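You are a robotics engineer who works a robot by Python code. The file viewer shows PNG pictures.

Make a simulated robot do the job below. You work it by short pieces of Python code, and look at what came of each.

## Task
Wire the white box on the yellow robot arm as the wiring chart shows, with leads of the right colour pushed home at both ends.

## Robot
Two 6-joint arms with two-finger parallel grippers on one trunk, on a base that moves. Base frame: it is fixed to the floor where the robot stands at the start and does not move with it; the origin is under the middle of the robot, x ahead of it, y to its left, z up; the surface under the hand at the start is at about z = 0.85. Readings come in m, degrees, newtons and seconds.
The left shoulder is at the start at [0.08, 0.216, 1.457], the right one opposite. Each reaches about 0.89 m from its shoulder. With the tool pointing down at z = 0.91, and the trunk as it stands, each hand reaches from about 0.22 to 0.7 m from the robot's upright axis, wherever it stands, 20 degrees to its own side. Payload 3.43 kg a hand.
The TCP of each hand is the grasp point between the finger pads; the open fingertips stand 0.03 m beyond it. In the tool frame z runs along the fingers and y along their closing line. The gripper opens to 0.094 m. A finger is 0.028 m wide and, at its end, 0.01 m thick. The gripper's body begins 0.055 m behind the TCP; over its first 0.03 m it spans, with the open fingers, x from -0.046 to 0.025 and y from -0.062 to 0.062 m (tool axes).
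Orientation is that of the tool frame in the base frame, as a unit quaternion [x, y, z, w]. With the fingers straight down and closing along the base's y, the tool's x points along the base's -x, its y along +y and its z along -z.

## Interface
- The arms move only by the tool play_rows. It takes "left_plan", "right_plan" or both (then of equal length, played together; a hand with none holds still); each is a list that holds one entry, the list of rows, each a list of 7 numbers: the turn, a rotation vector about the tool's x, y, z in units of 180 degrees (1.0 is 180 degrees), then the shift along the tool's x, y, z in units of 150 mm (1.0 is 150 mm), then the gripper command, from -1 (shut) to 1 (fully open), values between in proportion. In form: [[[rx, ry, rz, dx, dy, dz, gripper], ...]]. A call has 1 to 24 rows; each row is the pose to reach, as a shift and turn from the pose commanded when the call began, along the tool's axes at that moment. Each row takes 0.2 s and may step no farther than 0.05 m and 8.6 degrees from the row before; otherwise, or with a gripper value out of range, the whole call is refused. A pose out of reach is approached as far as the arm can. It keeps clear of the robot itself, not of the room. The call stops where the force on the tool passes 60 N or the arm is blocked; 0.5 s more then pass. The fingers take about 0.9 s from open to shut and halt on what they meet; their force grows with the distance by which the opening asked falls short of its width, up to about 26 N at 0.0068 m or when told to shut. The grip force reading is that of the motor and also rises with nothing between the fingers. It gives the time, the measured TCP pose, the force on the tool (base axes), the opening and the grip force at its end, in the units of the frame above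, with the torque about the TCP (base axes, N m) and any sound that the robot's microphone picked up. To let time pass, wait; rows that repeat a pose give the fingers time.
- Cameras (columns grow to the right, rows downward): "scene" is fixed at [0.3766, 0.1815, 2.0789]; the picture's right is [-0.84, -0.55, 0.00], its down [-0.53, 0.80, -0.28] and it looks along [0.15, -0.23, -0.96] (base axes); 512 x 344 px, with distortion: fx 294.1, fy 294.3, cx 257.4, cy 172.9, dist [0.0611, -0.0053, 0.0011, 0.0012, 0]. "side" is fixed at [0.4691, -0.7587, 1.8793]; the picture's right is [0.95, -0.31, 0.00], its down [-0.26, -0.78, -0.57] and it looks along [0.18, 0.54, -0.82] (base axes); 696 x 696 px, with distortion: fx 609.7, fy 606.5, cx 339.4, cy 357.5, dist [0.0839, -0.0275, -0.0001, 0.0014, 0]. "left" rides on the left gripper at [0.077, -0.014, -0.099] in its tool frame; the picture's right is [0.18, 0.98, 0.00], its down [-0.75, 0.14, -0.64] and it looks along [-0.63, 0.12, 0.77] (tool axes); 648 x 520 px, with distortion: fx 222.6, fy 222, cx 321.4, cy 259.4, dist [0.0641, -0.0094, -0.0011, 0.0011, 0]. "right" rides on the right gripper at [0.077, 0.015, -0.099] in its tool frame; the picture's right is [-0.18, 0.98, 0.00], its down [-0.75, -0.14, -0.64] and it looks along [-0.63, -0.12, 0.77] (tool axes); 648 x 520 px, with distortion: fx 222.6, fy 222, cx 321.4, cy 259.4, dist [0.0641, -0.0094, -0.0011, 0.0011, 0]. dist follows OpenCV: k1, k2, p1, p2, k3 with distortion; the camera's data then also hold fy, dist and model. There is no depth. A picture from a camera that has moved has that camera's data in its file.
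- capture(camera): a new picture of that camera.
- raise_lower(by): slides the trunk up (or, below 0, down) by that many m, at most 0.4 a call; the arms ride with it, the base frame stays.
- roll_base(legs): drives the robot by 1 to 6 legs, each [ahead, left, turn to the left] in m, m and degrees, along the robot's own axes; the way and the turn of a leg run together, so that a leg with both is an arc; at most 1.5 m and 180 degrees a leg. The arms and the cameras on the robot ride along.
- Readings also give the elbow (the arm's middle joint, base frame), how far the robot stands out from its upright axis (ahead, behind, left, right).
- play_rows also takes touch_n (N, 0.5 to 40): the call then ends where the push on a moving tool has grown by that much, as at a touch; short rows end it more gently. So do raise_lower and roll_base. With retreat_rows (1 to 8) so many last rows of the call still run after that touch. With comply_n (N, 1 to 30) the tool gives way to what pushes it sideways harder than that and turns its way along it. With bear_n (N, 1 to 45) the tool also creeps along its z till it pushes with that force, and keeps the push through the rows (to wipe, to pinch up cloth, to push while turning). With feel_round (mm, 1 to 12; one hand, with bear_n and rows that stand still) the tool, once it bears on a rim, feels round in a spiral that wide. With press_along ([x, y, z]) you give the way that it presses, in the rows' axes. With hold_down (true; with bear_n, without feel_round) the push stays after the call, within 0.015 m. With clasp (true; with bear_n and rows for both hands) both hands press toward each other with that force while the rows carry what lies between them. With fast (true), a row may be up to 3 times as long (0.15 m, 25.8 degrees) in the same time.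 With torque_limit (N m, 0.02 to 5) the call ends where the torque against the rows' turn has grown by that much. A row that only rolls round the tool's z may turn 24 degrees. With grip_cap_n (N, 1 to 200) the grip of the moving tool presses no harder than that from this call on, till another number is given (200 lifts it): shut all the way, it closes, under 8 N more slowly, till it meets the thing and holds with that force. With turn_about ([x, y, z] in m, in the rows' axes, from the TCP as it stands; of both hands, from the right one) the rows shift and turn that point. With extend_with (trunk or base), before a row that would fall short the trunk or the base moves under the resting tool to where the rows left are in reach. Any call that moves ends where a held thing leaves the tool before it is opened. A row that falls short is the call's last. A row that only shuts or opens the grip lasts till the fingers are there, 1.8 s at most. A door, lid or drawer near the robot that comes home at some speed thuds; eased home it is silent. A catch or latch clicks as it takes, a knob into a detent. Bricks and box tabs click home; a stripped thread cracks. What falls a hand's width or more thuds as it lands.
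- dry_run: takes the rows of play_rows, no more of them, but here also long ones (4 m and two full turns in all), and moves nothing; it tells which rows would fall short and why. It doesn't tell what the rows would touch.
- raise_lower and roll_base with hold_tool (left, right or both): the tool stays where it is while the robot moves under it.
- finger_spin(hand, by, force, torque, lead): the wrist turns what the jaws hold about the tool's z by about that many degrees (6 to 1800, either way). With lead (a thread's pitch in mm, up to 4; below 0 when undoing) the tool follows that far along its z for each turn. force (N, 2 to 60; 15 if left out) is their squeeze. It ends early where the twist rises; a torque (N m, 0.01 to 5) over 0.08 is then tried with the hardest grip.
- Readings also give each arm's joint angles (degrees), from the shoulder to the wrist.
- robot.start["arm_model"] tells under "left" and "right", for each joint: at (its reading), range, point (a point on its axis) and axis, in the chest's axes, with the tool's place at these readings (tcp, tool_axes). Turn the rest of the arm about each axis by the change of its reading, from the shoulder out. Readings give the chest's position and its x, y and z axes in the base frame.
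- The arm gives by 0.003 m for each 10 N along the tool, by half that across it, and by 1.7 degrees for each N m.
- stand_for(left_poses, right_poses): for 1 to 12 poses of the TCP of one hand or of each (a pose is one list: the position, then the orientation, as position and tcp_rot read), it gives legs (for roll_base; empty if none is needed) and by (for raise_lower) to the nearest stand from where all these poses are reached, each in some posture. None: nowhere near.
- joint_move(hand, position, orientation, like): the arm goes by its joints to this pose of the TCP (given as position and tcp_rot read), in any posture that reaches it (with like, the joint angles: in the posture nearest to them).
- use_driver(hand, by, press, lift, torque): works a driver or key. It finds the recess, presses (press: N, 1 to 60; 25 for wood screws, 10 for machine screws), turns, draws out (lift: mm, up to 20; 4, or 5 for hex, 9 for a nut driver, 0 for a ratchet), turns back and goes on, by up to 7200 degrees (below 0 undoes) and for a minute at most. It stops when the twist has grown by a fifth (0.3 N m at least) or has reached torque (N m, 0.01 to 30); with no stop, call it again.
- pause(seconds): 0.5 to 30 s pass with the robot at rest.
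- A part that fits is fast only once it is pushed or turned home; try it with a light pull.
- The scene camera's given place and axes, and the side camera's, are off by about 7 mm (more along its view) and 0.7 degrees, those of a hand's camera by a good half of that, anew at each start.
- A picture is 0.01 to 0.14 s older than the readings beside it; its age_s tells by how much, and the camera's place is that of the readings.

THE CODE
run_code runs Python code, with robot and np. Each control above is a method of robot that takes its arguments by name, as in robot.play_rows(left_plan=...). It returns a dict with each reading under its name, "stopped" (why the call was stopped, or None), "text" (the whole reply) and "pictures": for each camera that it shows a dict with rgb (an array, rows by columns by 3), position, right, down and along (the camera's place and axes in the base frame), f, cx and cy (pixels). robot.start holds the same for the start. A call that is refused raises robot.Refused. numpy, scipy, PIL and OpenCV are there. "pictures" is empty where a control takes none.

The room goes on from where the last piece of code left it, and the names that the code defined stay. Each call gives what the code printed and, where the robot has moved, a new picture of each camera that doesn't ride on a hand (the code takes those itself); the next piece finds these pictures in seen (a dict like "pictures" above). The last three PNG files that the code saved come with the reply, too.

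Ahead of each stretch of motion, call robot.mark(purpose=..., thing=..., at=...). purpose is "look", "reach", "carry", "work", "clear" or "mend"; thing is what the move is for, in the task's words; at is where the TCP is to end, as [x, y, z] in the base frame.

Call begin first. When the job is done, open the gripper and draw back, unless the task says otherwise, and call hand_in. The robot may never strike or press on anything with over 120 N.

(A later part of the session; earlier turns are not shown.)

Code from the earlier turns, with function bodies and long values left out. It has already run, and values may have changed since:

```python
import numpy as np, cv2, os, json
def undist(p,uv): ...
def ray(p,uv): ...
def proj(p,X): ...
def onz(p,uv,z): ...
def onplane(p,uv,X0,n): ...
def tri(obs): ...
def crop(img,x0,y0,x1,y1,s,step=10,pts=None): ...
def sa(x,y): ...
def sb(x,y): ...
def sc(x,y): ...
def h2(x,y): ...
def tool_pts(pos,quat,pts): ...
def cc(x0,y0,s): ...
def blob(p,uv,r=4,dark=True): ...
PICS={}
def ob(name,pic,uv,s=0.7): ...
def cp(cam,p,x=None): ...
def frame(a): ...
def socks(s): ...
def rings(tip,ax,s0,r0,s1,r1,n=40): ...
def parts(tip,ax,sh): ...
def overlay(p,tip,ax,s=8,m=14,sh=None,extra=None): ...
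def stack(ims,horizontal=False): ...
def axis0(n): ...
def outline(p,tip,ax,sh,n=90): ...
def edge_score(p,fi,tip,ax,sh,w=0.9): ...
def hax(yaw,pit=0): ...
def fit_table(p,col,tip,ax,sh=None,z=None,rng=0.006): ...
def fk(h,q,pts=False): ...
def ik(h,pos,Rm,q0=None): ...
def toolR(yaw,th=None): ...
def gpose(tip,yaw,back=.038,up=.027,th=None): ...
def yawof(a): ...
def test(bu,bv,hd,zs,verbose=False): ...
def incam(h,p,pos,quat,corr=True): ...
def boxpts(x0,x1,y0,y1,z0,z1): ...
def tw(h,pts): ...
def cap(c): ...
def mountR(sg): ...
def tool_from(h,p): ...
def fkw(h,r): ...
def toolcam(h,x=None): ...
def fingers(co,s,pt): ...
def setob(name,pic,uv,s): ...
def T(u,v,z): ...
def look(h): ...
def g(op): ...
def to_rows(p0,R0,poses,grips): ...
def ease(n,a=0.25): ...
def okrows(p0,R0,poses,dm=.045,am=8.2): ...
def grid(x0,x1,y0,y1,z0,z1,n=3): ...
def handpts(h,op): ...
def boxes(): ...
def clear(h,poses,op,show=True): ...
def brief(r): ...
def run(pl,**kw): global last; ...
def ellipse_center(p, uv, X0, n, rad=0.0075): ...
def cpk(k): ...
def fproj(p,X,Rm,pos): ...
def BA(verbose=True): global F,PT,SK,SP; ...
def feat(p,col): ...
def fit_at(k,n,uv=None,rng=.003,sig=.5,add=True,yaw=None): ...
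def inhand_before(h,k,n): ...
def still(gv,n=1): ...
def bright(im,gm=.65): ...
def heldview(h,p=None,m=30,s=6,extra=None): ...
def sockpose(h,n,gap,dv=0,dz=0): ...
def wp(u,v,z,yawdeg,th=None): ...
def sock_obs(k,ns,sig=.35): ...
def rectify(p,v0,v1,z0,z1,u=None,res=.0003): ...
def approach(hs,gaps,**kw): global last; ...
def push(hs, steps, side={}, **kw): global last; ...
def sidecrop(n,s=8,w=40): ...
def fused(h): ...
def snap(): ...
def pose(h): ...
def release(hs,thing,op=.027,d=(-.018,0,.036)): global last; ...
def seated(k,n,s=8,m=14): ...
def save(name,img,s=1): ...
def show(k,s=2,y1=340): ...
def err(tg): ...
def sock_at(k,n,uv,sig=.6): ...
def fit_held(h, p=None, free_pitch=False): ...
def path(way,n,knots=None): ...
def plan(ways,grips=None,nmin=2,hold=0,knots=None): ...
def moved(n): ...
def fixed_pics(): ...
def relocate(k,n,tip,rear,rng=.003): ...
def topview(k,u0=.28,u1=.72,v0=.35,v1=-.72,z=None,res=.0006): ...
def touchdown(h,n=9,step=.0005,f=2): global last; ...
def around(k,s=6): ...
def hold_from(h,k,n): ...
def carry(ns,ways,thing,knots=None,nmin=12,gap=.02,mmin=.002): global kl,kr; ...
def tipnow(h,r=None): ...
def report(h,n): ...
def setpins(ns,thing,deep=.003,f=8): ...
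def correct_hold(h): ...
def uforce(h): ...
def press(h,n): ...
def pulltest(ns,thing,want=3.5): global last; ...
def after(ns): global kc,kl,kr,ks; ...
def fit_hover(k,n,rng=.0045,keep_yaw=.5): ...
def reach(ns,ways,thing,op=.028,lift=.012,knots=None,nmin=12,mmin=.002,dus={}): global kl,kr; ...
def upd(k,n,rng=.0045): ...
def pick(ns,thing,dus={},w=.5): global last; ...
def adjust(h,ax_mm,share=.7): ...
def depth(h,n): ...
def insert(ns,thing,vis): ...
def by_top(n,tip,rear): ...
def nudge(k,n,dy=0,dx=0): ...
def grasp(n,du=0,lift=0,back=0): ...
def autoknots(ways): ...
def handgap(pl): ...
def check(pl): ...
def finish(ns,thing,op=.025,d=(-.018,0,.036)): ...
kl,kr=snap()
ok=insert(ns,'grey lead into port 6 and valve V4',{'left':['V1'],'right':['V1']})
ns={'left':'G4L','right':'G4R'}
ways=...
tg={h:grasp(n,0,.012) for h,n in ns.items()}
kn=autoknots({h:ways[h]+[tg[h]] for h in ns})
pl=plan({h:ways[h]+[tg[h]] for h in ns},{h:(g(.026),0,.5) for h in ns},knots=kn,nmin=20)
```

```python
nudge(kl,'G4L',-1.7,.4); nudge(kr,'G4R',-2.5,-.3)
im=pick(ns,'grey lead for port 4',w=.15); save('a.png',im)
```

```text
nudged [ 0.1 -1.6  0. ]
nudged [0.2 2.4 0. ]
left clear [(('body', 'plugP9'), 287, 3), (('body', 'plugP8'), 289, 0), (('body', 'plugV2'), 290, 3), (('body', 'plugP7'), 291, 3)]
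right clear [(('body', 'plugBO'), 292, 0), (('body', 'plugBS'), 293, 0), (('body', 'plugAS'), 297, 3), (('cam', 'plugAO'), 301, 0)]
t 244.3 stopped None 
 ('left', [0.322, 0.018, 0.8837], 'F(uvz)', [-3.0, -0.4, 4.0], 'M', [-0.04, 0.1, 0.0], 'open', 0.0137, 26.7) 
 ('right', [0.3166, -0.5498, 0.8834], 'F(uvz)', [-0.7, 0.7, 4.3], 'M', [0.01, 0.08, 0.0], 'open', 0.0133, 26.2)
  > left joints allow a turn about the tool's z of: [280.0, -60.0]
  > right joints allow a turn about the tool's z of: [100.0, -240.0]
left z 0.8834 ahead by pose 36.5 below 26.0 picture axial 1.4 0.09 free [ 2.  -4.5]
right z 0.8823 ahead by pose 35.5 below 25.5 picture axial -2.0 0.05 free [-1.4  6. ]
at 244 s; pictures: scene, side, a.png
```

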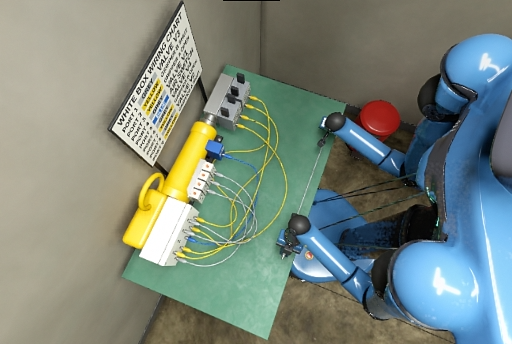

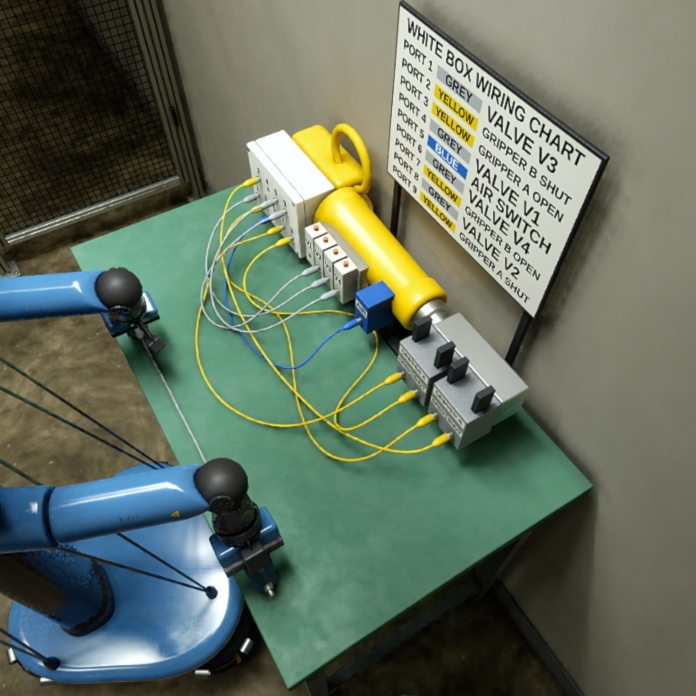

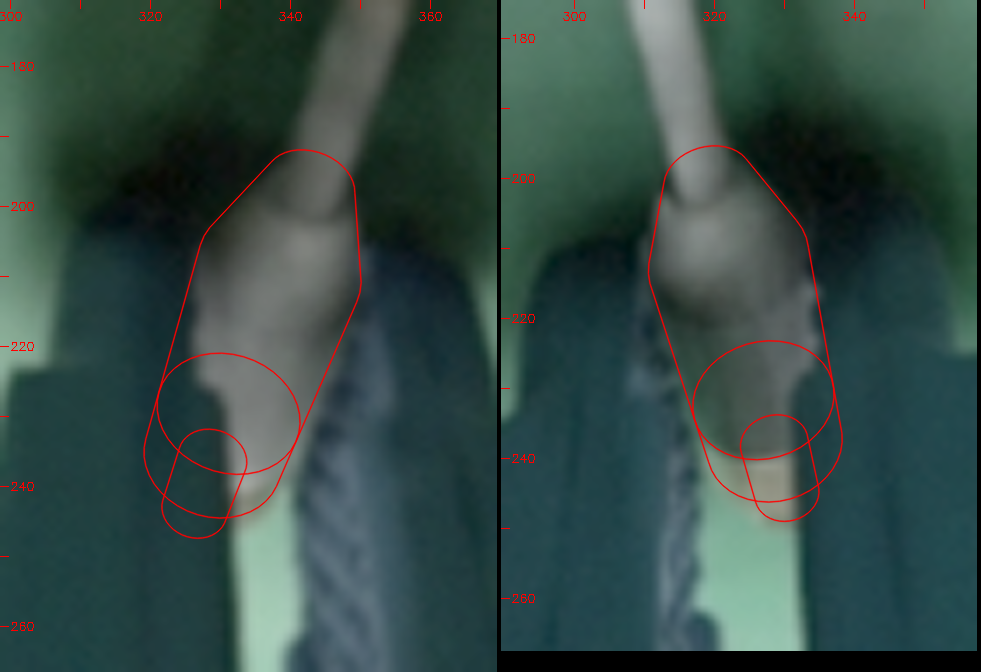

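```python
adjust('left',.3)
ns={'left':'P4','right':'V1'}
ways={'left':[wp(.335,.02,.92,87),wp(.41,.052,.982,62),wp(.525,.11,1.048,28),wp(.61,.134,1.04,4)],
      'right':[wp(.33,-.533,.92,-87),wp(.41,-.40,.982,-62),wp(.525,-.195,1.02,-28),wp(.605,-.062,1.01,-5)]}
tg={h:sockpose(h,n,.02) for h,n in ns.items()}
kn=autoknots({h:ways[h]+[tg[h]] for h in ns}); print(kn)
pl=plan({h:ways[h]+[tg[h]] for h in ns},knots=kn,nmin=24); print(check(pl))
```

```text
[np.float64(0.06492402289003184), np.float64(0.31636970969101735), np.float64(0.6745931078156862), np.float64(0.9085815235122972), np.float64(1.0)]
left clear [(('finger', 'plugP2'), 16, 22), (('finger', 'plugP6'), 16, 23), (('finger', 'box'), 32, 23), (('finger', 'plugP5'), 49, 23)]
right clear [(('finger', 'plugV2'), 13, 22), (('finger', 'valves'), 32, 23), (('finger', 'box'), 41, 23), (('body', 'box'), 49, 23)]
rows 24 dry: every row is in reach
hand gap 0.084 23 TCP dist [0.565, 0.554, 0.523, 0.48, 0.438, 0.398, 0.359, 0.317, 0.27, 0.22, 0.191, 0.185]
0.012658885823527517
at 244 s; pictures: scene, side
```

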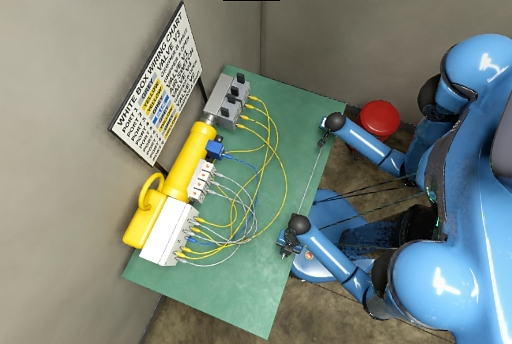

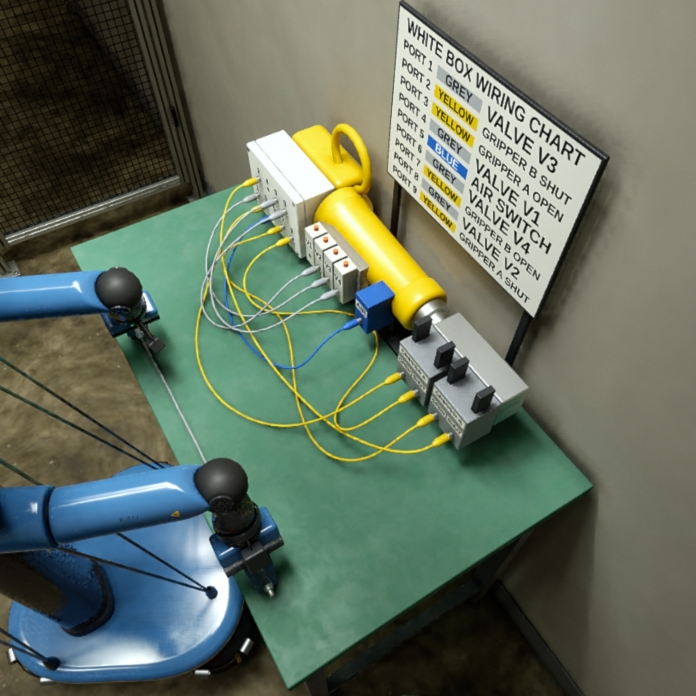

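```python
for h,n in ns.items(): clear(h,[sockpose(h,n,-.009)],.024)
carry(ns,ways,'grey lead to port 4 and valve V1',knots=kn,nmin=24)
```

```text
left clear [(('finger', 'box'), 3, 0), (('finger', 'plugP6'), 11, 0), (('finger', 'plugP2'), 11, 0), (('body', 'box'), 33, 0)]
right clear [(('finger', 'valves'), 3, 0), (('finger', 'plugV2'), 9, 0), (('finger', 'box'), 20, 0), (('body', 'box'), 24, 0)]
left clear [(('finger', 'plugP2'), 16, 22), (('finger', 'plugP6'), 16, 23), (('finger', 'box'), 32, 23), (('finger', 'plugP5'), 49, 23)]
right clear [(('finger', 'plugV2'), 13, 22), (('finger', 'valves'), 32, 23), (('finger', 'box'), 41, 23), (('body', 'box'), 49, 23)]
rows 24 dry: every row is in reach
hand gap 0.084 23 TCP dist [0.565, 0.554, 0.523, 0.48, 0.438, 0.398, 0.359, 0.317, 0.27, 0.22, 0.191, 0.185]
t 249.8 stopped None 
 ('left', [0.6414, 0.1395, 1.0114], 'F(uvz)', [-0.1, 0.1, -0.3], 'M', [0.0, 0.0, 0.0], 'open', 0.0137, 25.5) 
 ('right', [0.6434, -0.0415, 0.9628], 'F(uvz)', [-0.5, 0.0, -0.2], 'M', [-0.03, 0.01, 0.01], 'open', 0.0133, 25.8)
  > left joints allow a turn about the tool's z of: [150.0, -180.0]
  > right joints allow a turn about the tool's z of: [130.0, -210.0]
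left err mm [-0.3  2.8  0.2] deg [-0.19 -0.12 -0.27]
right err mm [ 1.6  0.5 -3.2] deg [0.32 0.02 0.05]
left slip [-3.2  0. ] [-3.4 -6. ]
right slip [2.2 0. ] [ 2. -2.]
at 250 s; pictures: scene, side, a.png, b.png
```

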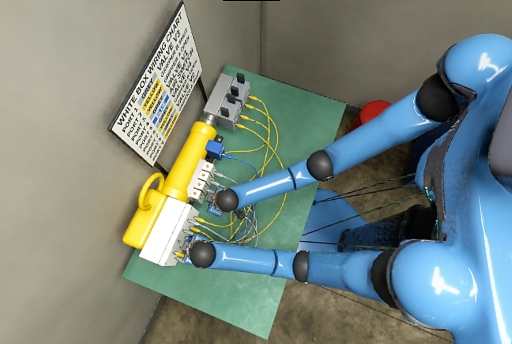

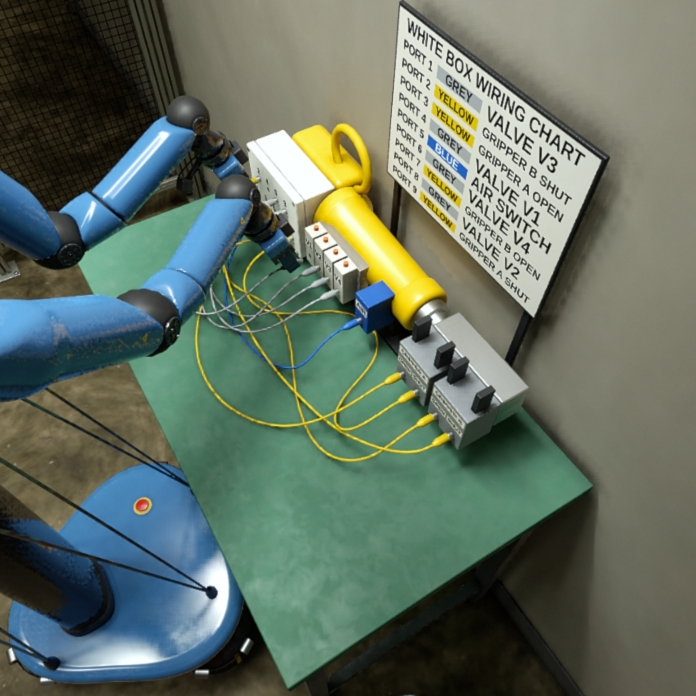

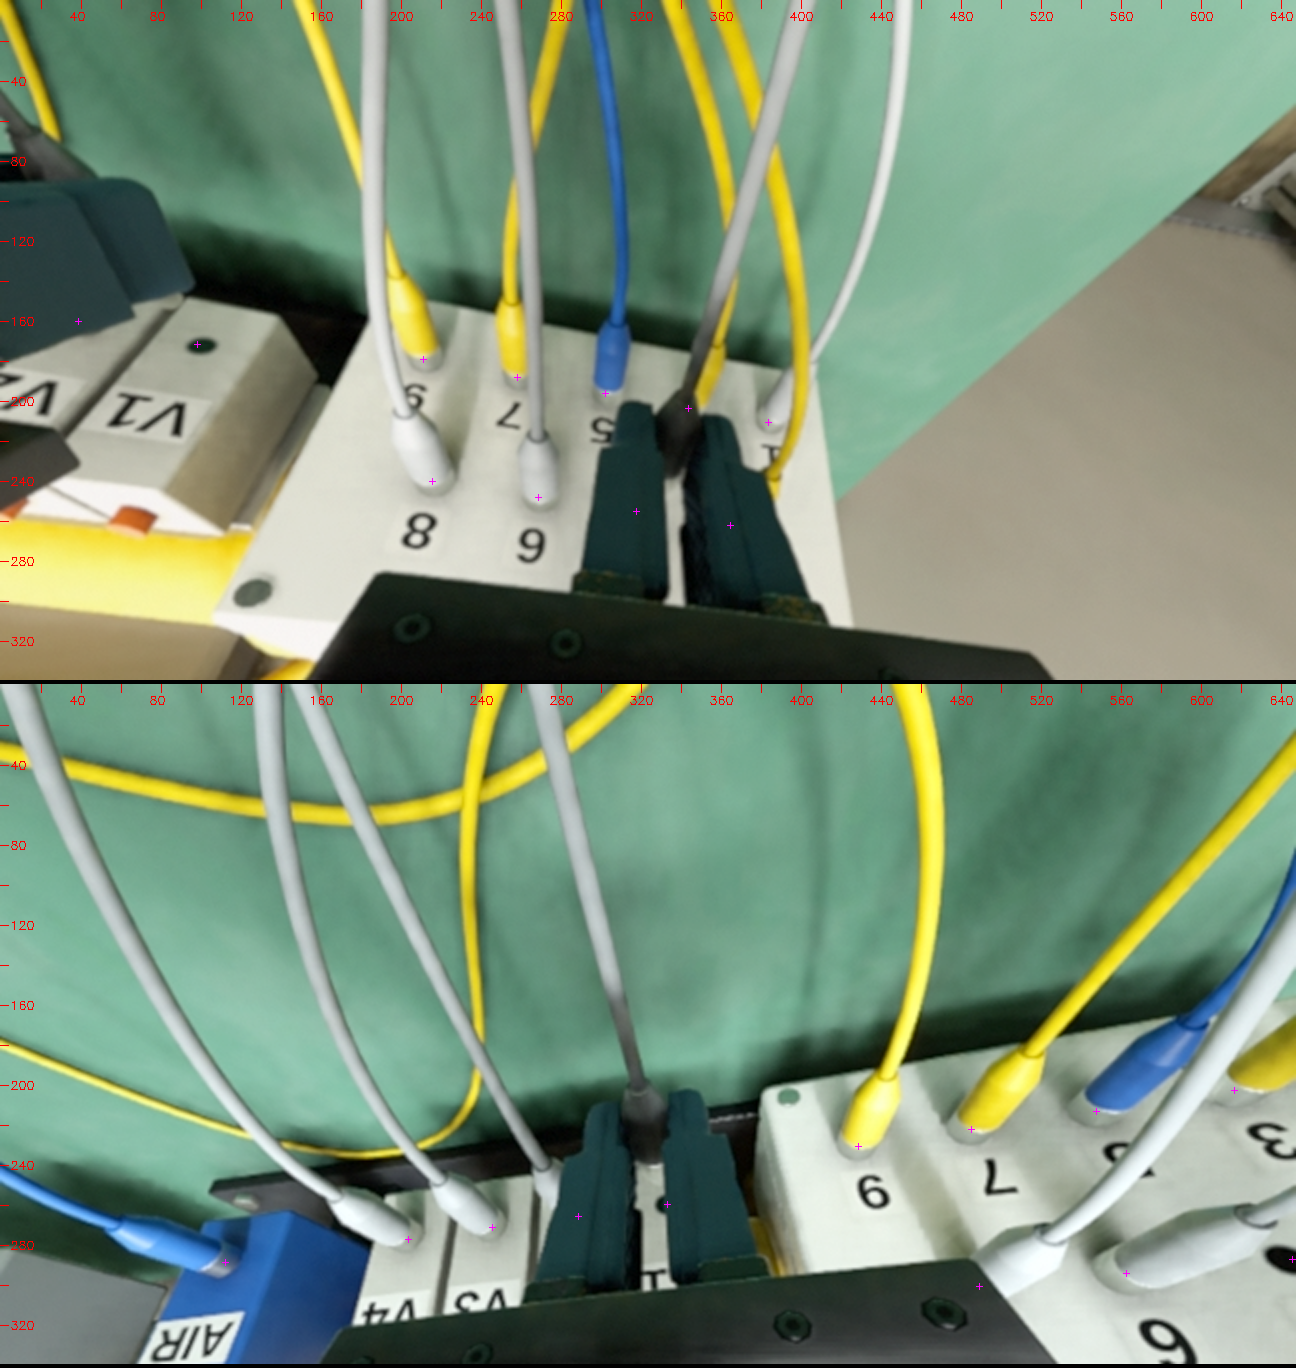

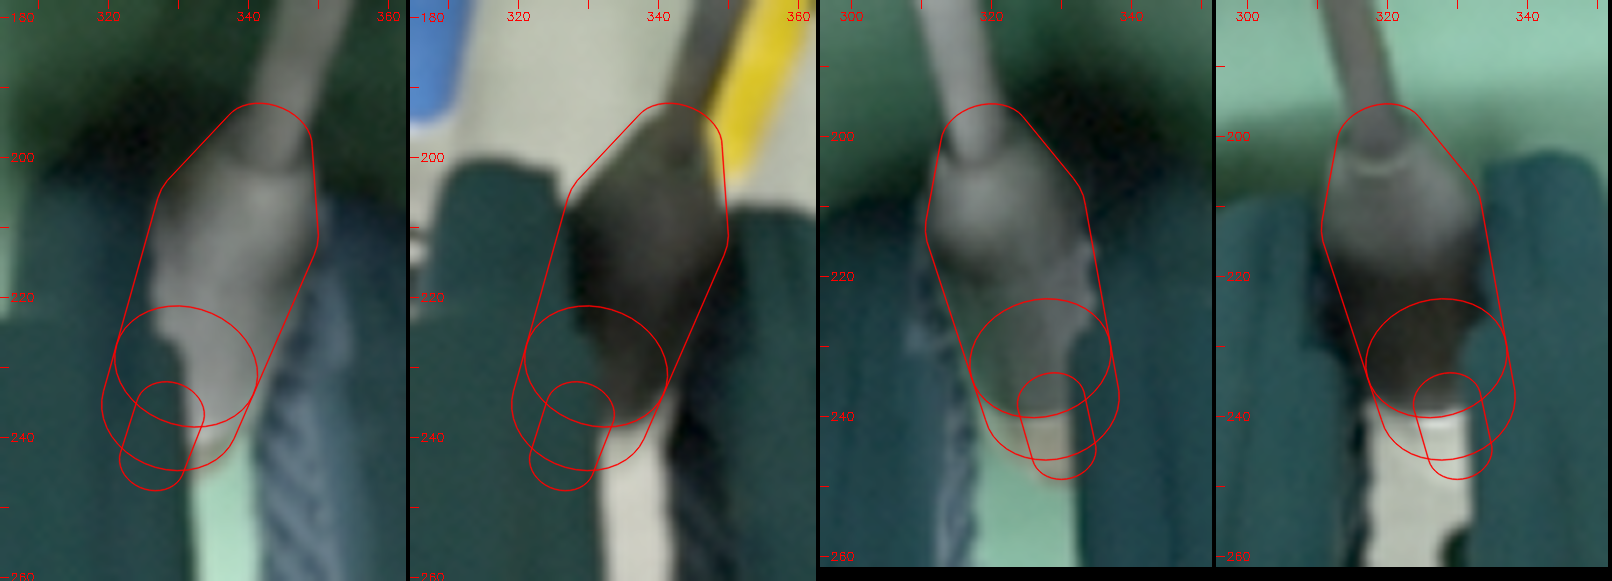

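```python
adjust('right',-.8)
ok=insert(ns,'grey lead into port 4 and valve V1',{'left':['V1'],'right':[]})
print(ok)
if ok: finish(ns,'grey lead',op=.024)
```

```text
L47 V1 dv,dz [1.6 0.4] r 4.3
left P4 tip-socket mm [-20.7   2.3   0.3]
right V1 tip-socket mm [-19.    0.2  -3.4]
t 252.7 stopped None 
 ('left', [0.6637, 0.1343, 1.0115], 'F(uvz)', [-4.3, -2.2, -2.2], 'M', [-0.05, 0.16, -0.02], 'open', 0.0137, 26.0) 
 ('right', [0.6619, -0.0398, 0.9662], 'F(uvz)', [-3.5, -1.3, -2.4], 'M', [-0.1, 0.15, -0.05], 'open', 0.0133, 25.9)
  > left joints allow a turn about the tool's z of: [160.0, -180.0]
  > right joints allow a turn about the tool's z of: [130.0, -210.0]
left P4 tip-socket mm [ 2.4 -1.4 -0.3]
right V1 tip-socket mm [ 0.1  1.5 -0.1]
NOT BOTH IN
False
at 253 s; pictures: scene, side
```

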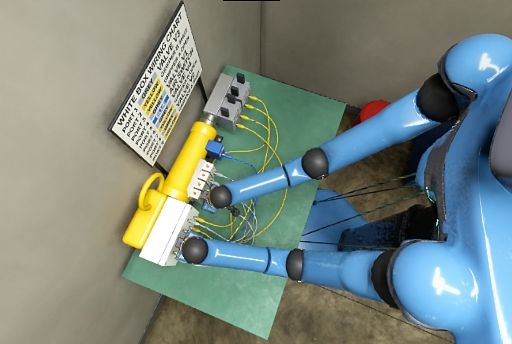

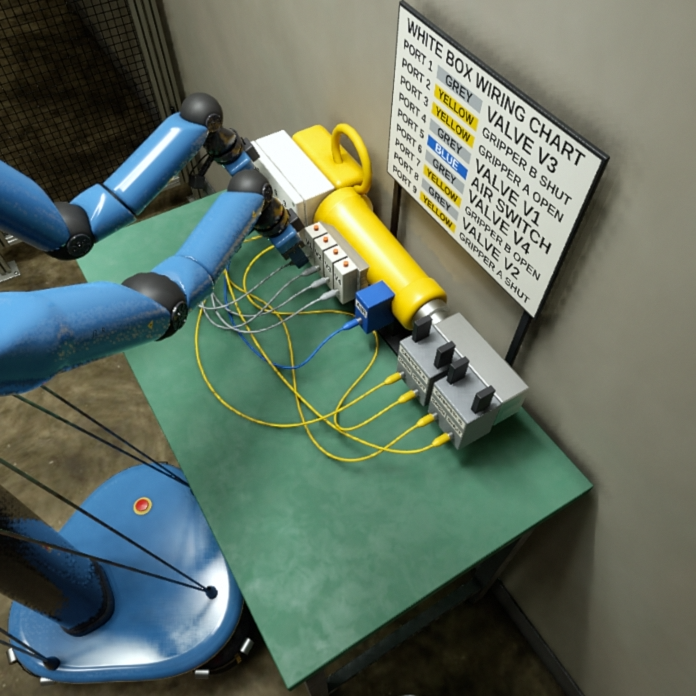

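```python
kl,kr=snap(); save('a.png',stack([show(kl),show(kr)])); save('b.png',stack([heldview(h,m=22,s=7) for h in ns],True))
for h,n in ns.items(): report(h,n)
```

```text
left P4 tip-socket mm [ 2.4 -1.4 -0.3]
right V1 tip-socket mm [ 0.1  1.5 -0.1]
at 253 s; pictures: a.png, b.png
```

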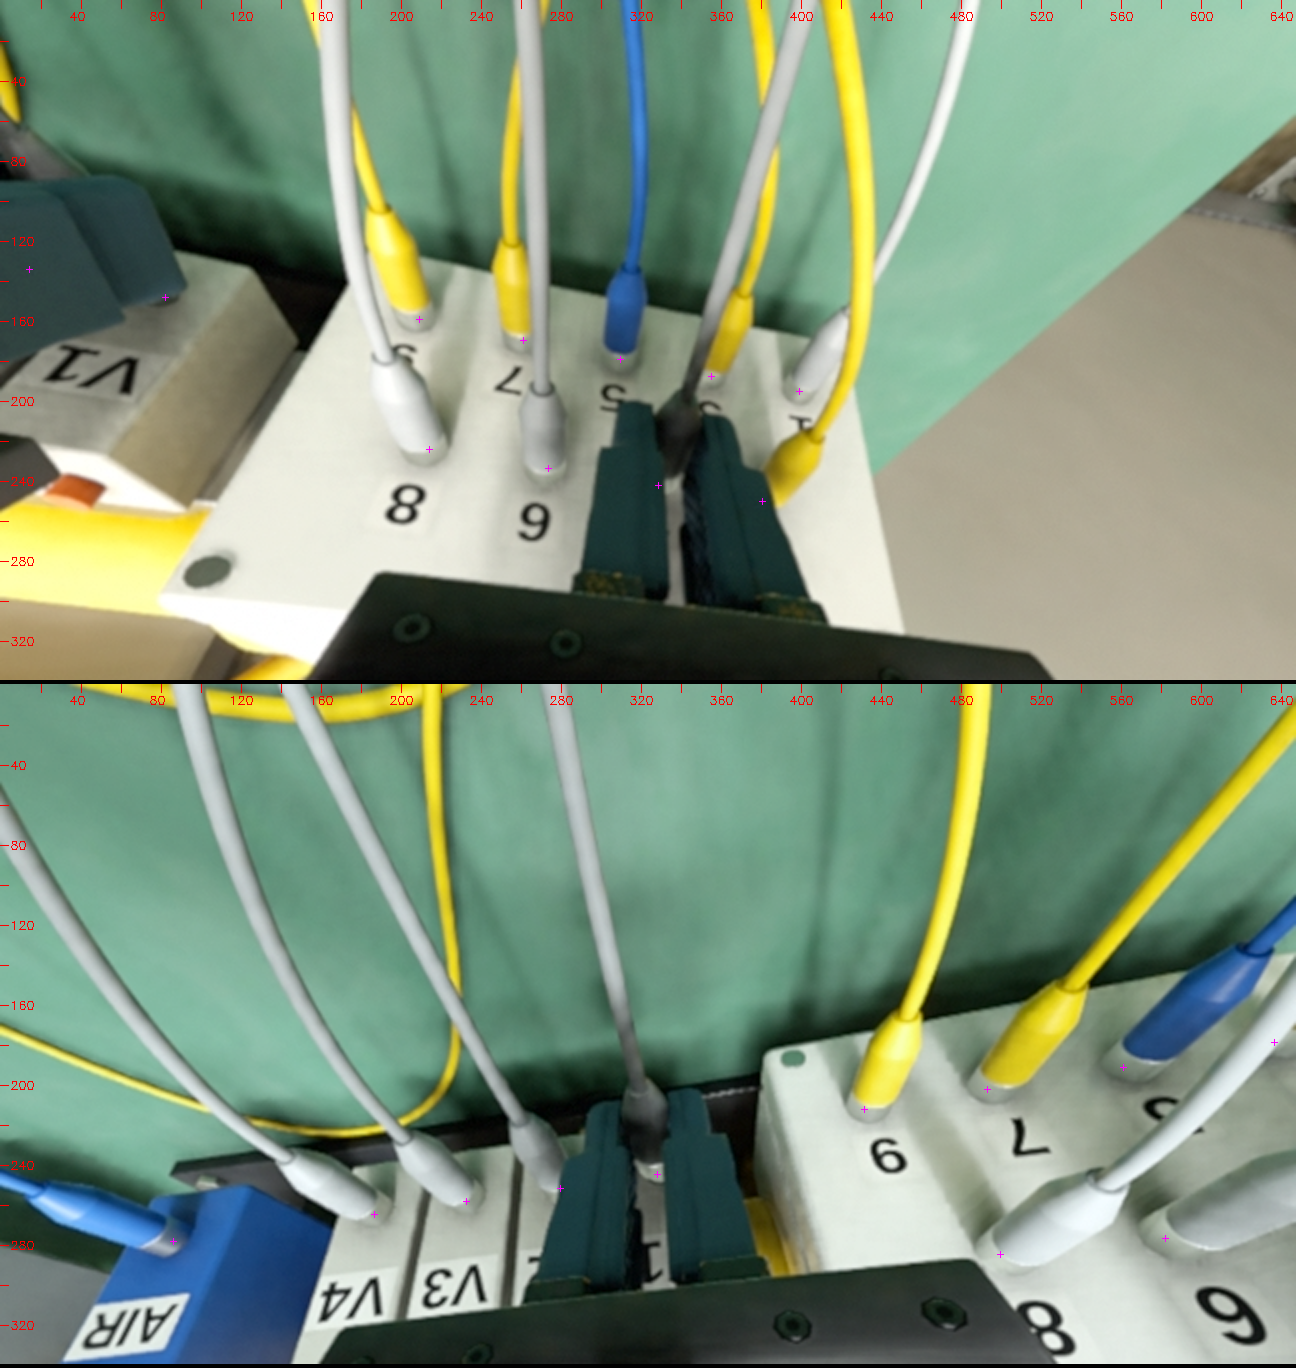

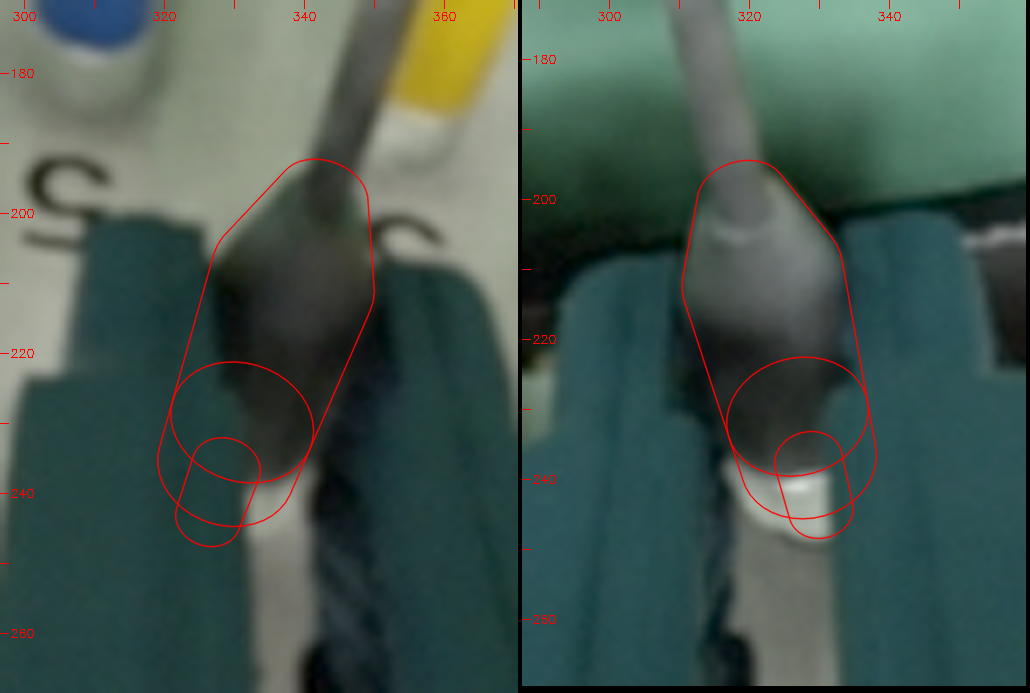

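```python
robot.mark(purpose='work',thing='grey lead into port 4 and valve V1',at=list(sockpose('left','P4',-.008)[0]))
ok=press('left','P4')
if ok: ok=press('right','V1')
print(ok)
if ok: finish(ns,'grey lead',op=.024)
```

```text
t 256.2 stopped stopped in row 15 (left hand): the force on the tool changed by as much as was asked; the commanded pose now lies on the row's line, as far along as the tool got 
 ('left', [0.6721, 0.1367, 1.0113], 'F(uvz)', [-5.9, -0.2, 0.3], 'M', [-0.03, 0.17, 0.02], 'open', 0.0137, 26.3) 
 ('right', [0.6658, -0.0412, 0.9666], 'F(uvz)', [-1.7, -1.5, -1.2], 'M', [-0.01, 0.02, -0.02], 'open', 0.0133, 26.2)
  > left joints allow a turn about the tool's z of: [160.0, -180.0]
  > heard: snap
  > stopped in row 15 (left hand): the force on the tool changed by as much as was asked; the commanded pose now lies on the row's line, as far along as the tool got
left P4 tip-socket mm [ 9.8  0.1 -1.6]
t 259.7 stopped stopped in row 15 (right hand): the force on the tool changed by as much as was asked; the commanded pose now lies on the row's line, as far along as the tool got 
 ('left', [0.6719, 0.1365, 1.011], 'F(uvz)', [-5.4, 1.0, -0.1], 'M', [0.01, 0.14, -0.03], 'open', 0.0137, 26.5) 
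 ('right', [0.6713, -0.0394, 0.9667], 'F(uvz)', [-4.6, -1.6, 0.8], 'M', [-0.06, 0.05, -0.02], 'open', 0.0133, 26.3)
  > right joints allow a turn about the tool's z of: [130.0, -210.0]
  > heard: snap
  > stopped in row 15 (right hand): the force on the tool changed by as much as was asked; the commanded pose now lies on the row's line, as far along as the tool got
right V1 tip-socket mm [ 8.7  1.2 -0.7]
True
t 261.0 stopped None 
 ('left', [0.6698, 0.1366, 1.0108], 'F(uvz)', [5.9, 2.2, 0.9], 'M', [0.07, -0.1, 0.05], 'open', 0.0137, 26.1) 
 ('right', [0.6709, -0.0396, 0.9662], 'F(uvz)', [3.9, -1.3, 2.0], 'M', [0.03, -0.15, -0.04], 'open', 0.0133, 25.9)
  > left joints allow a turn about the tool's z of: [160.0, -180.0]
  > right joints allow a turn about the tool's z of: [130.0, -210.0]
left came back 1.1 mm at 5.9 N
right came back 0.5 mm at 3.9 N
t 264.0 stopped None 
 ('left', [0.6506, 0.1362, 1.0454], 'F(uvz)', [-0.1, -0.1, -1.2], 'M', [0.01, 0.01, -0.01], 'open', 0.0242, 0.2) 
 ('right', [0.6497, -0.0413, 1.0023], 'F(uvz)', [-0.5, -0.3, 0.0], 'M', [-0.01, -0.02, -0.03], 'open', 0.0243, 0.0)
  > left joints allow a turn about the tool's z of: [160.0, -180.0]
  > right joints allow a turn about the tool's z of: [130.0, -210.0]
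at 264 s; pictures: scene, side, a.png, b.png, c.png
```

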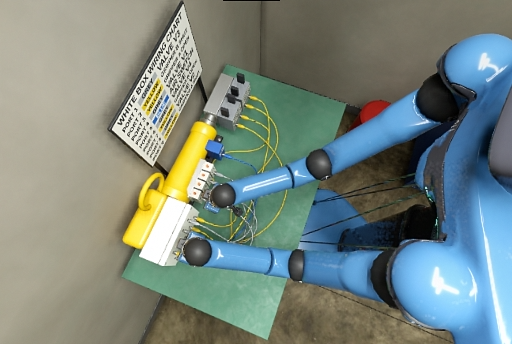

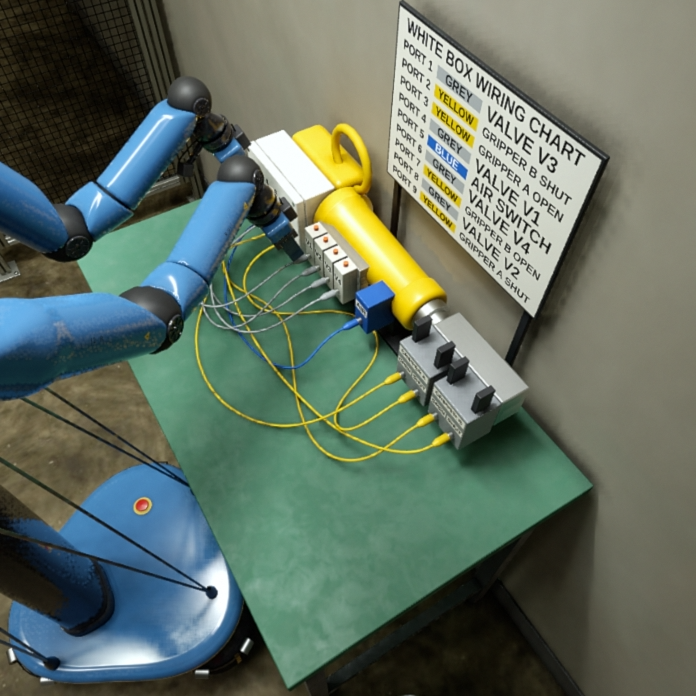

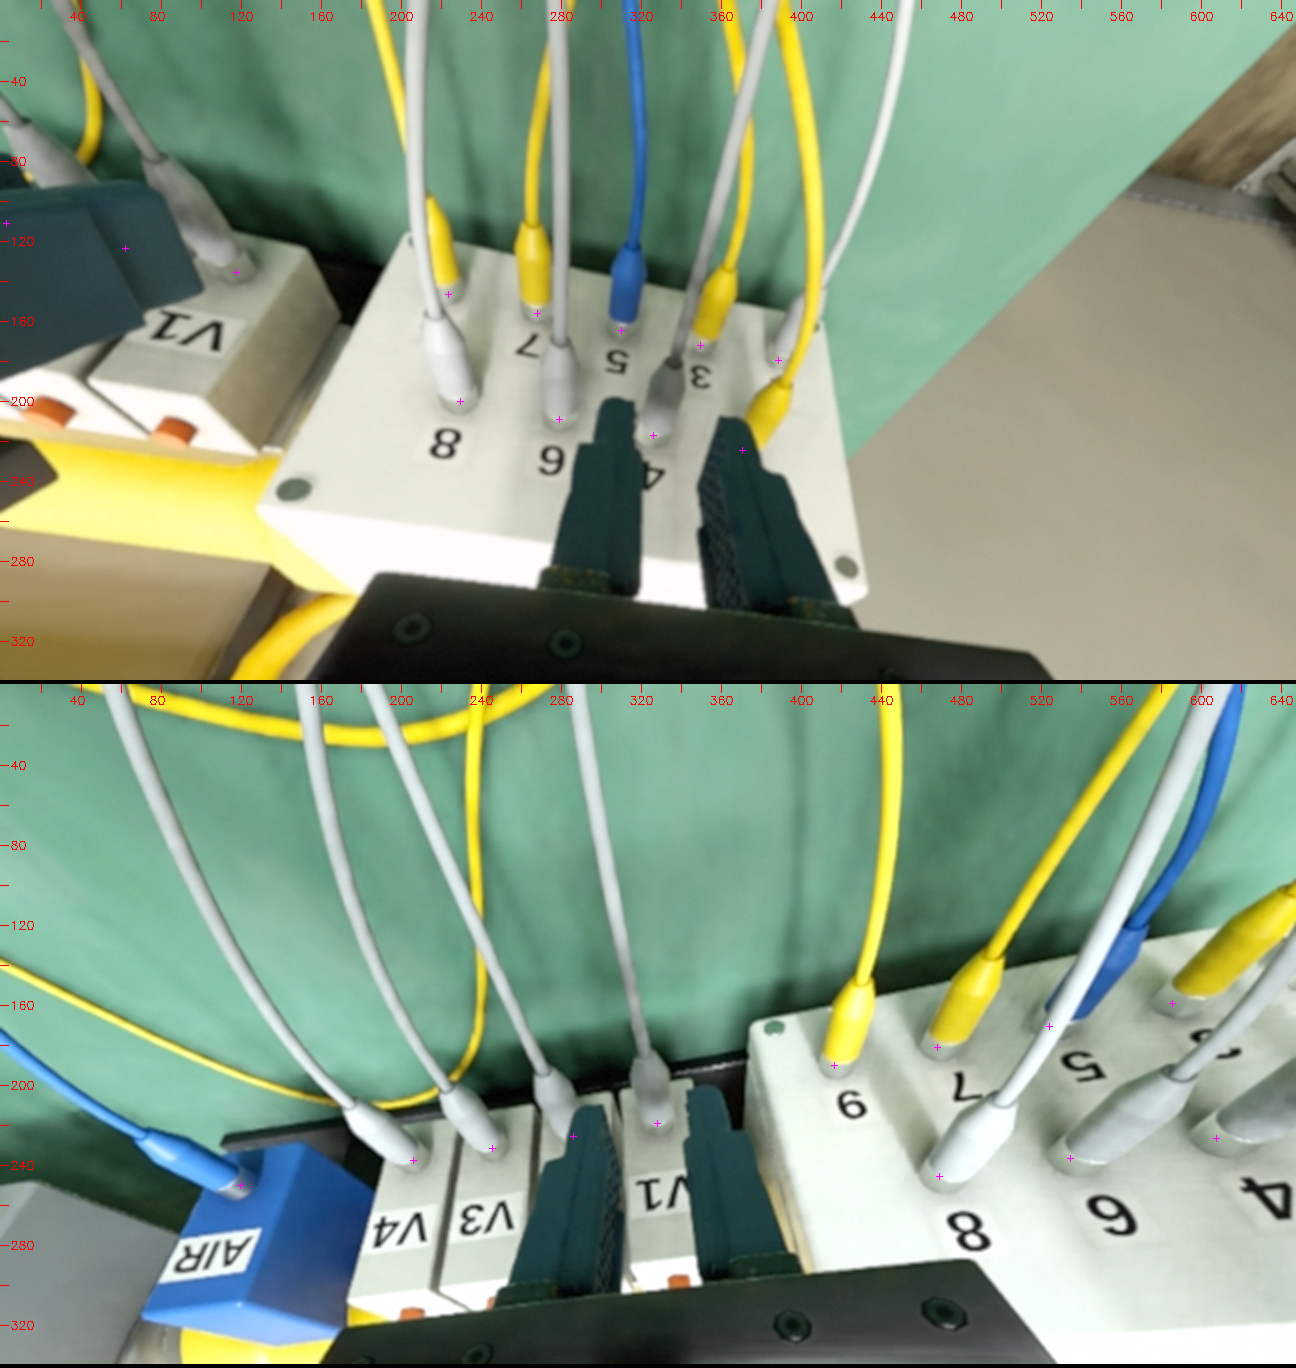

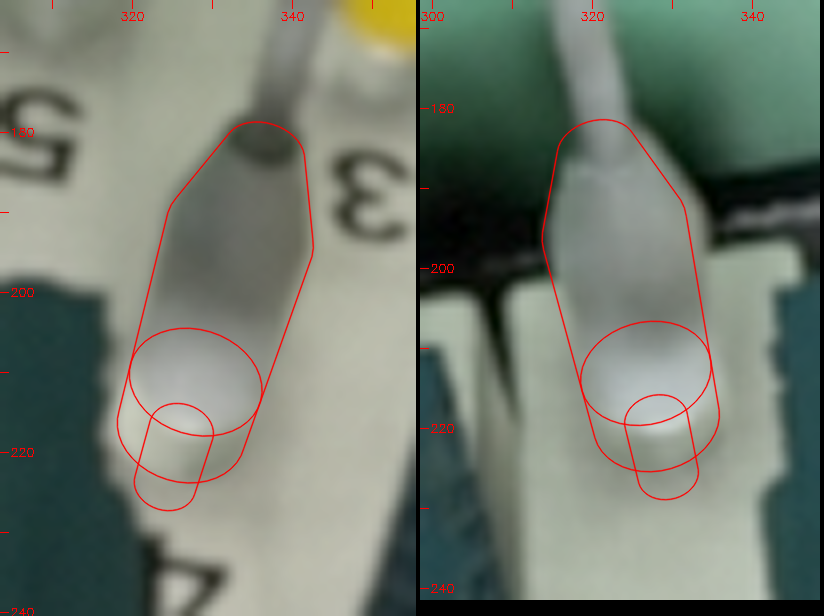

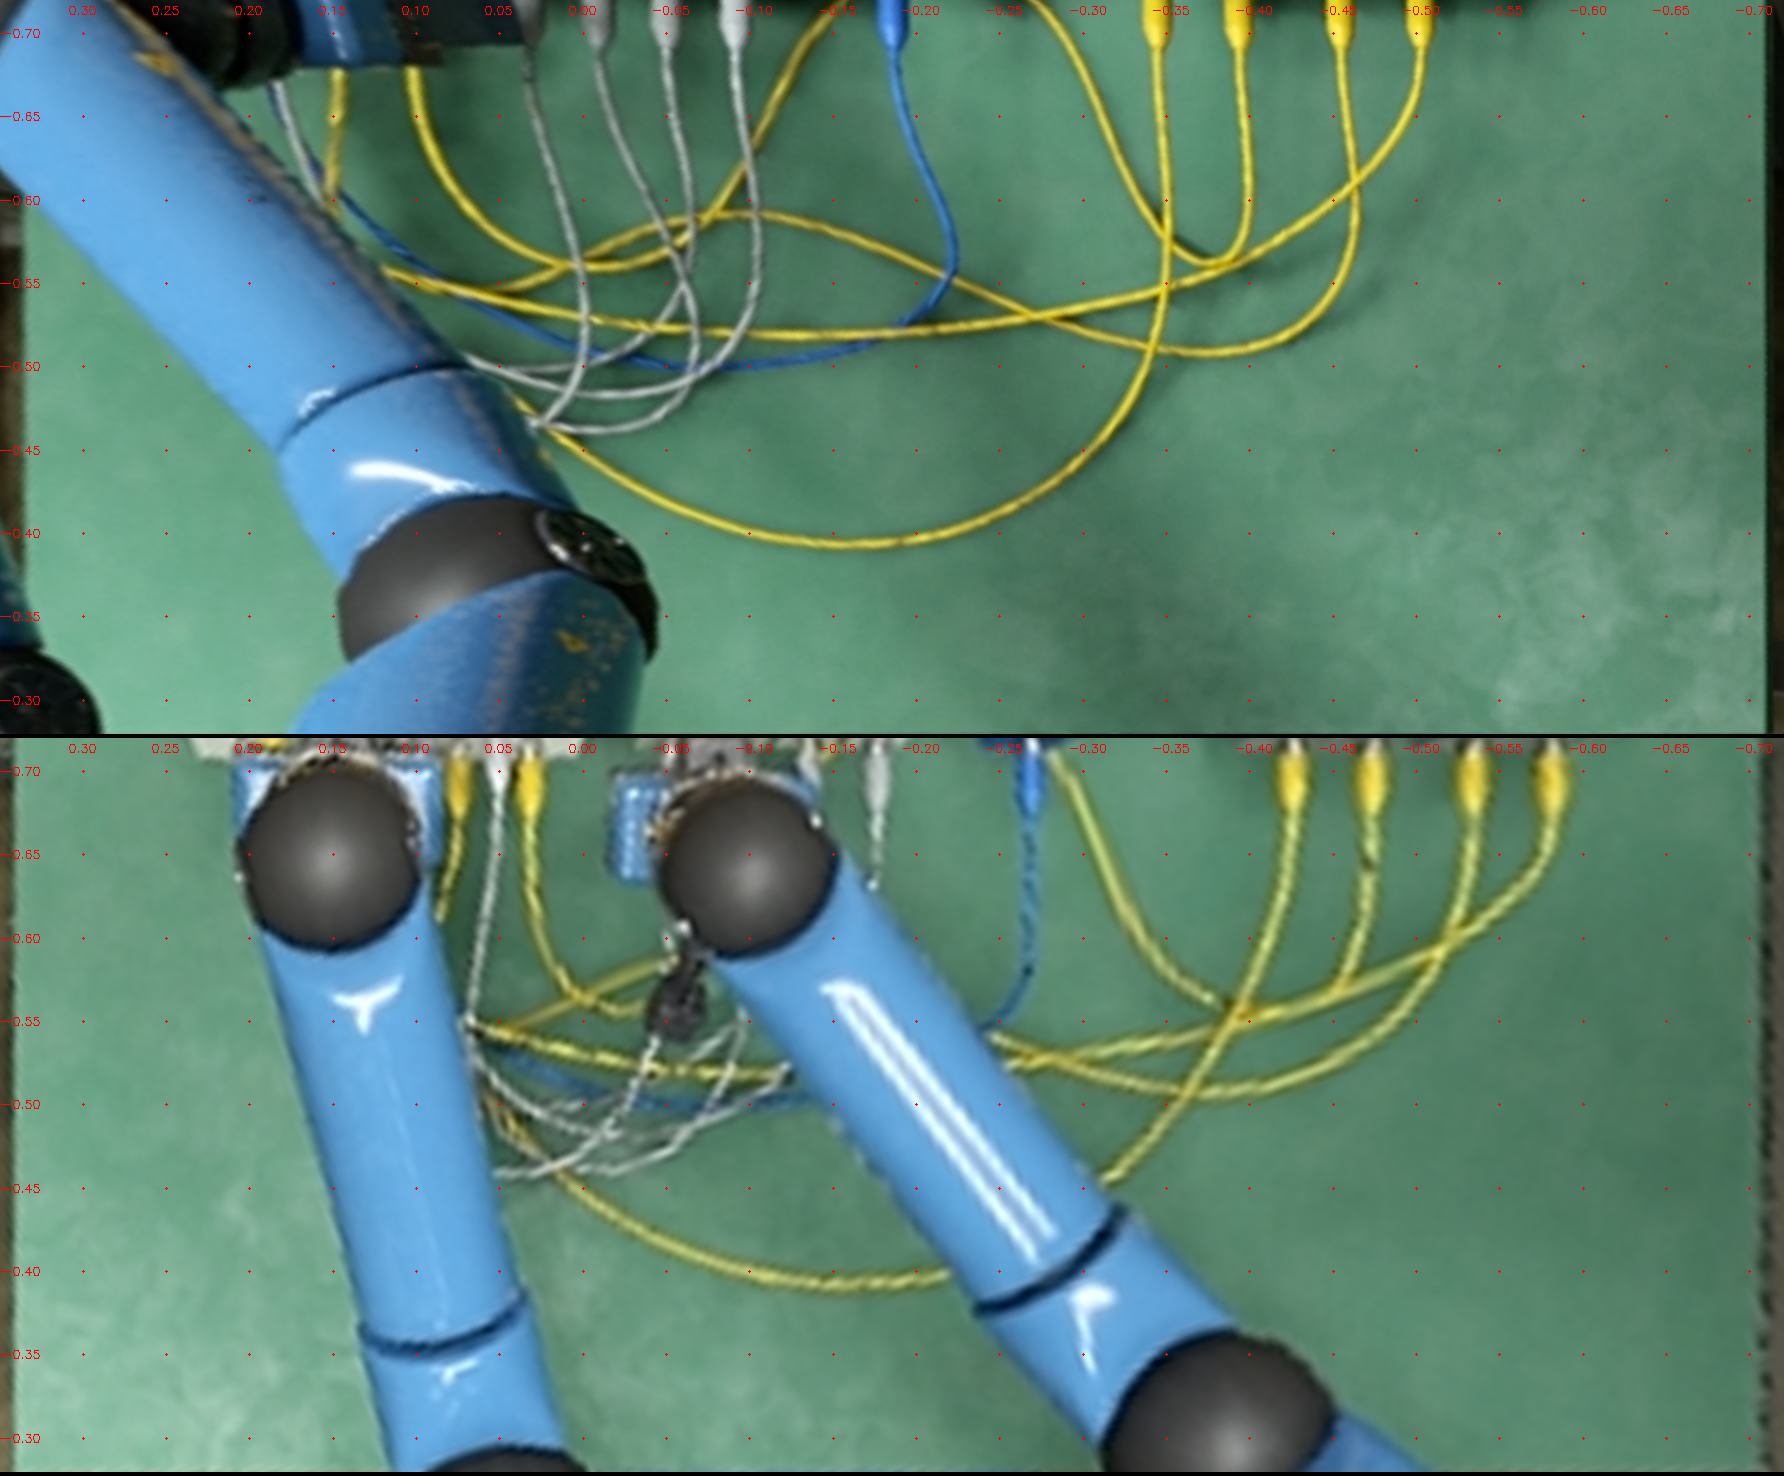

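```python
ways={'left':[wp(.59,.16,1.085,0),wp(.49,.22,1.11,0)],'right':[wp(.59,-.10,1.05,0),wp(.49,-.29,1.09,0)]}
kn=autoknots(ways); pl=plan(ways,{h:(1,.25,.9) for h in ways},knots=kn,nmin=11); m=check(pl)
if m>.005:
    robot.mark(purpose='clear',thing='wired white box',at=list(ways['left'][-1][0])); run(pl)
    kl,kr=snap(); ks,kc=fixed_pics()
    save('a.png',stack([show(kl),show(kr)]))
    im=PICS[ks][1]['rgb'] if isinstance(PICS[ks],tuple) else cpk(ks)['rgb']
    save('b.png',cv2.resize(im[110:480,170:540],None,fx=4,fy=4,interpolation=cv2.INTER_CUBIC))
    save('c.png',cv2.resize(im[0:330,380:620],None,fx=4,fy=4,interpolation=cv2.INTER_CUBIC))
```

```text
left clear [(('finger', 'plugP4'), 31, 0), (('finger', 'box'), 31, 0), (('finger', 'plugP2'), 32, 0), (('finger', 'plugP6'), 33, 0)]
right clear [(('finger', 'valves'), 31, 0), (('finger', 'plugV1'), 33, 0), (('finger', 'plugV2'), 33, 0), (('finger', 'box'), 41, 0)]
rows 11 dry: every row is in reach
hand gap 0.093 0 TCP dist [0.191, 0.24, 0.305, 0.378, 0.461, 0.51]
t 266.8 stopped None 
 ('left', [0.491, 0.2183, 1.109], 'F(uvz)', [-0.3, 0.3, -0.7], 'M', [0.0, 0.01, -0.02], 'open', 0.0937, 0.1) 
 ('right', [0.4916, -0.2905, 1.0889], 'F(uvz)', [0.1, 0.3, -0.7], 'M', [0.0, 0.03, -0.02], 'open', 0.0933, 0.1)
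  > left joints allow a turn about the tool's z of: [0.0, 0.0]
  > right joints allow a turn about the tool's z of: [150.0, -190.0]
at 267 s; pictures: scene, side, a.png, b.png, c.png
```

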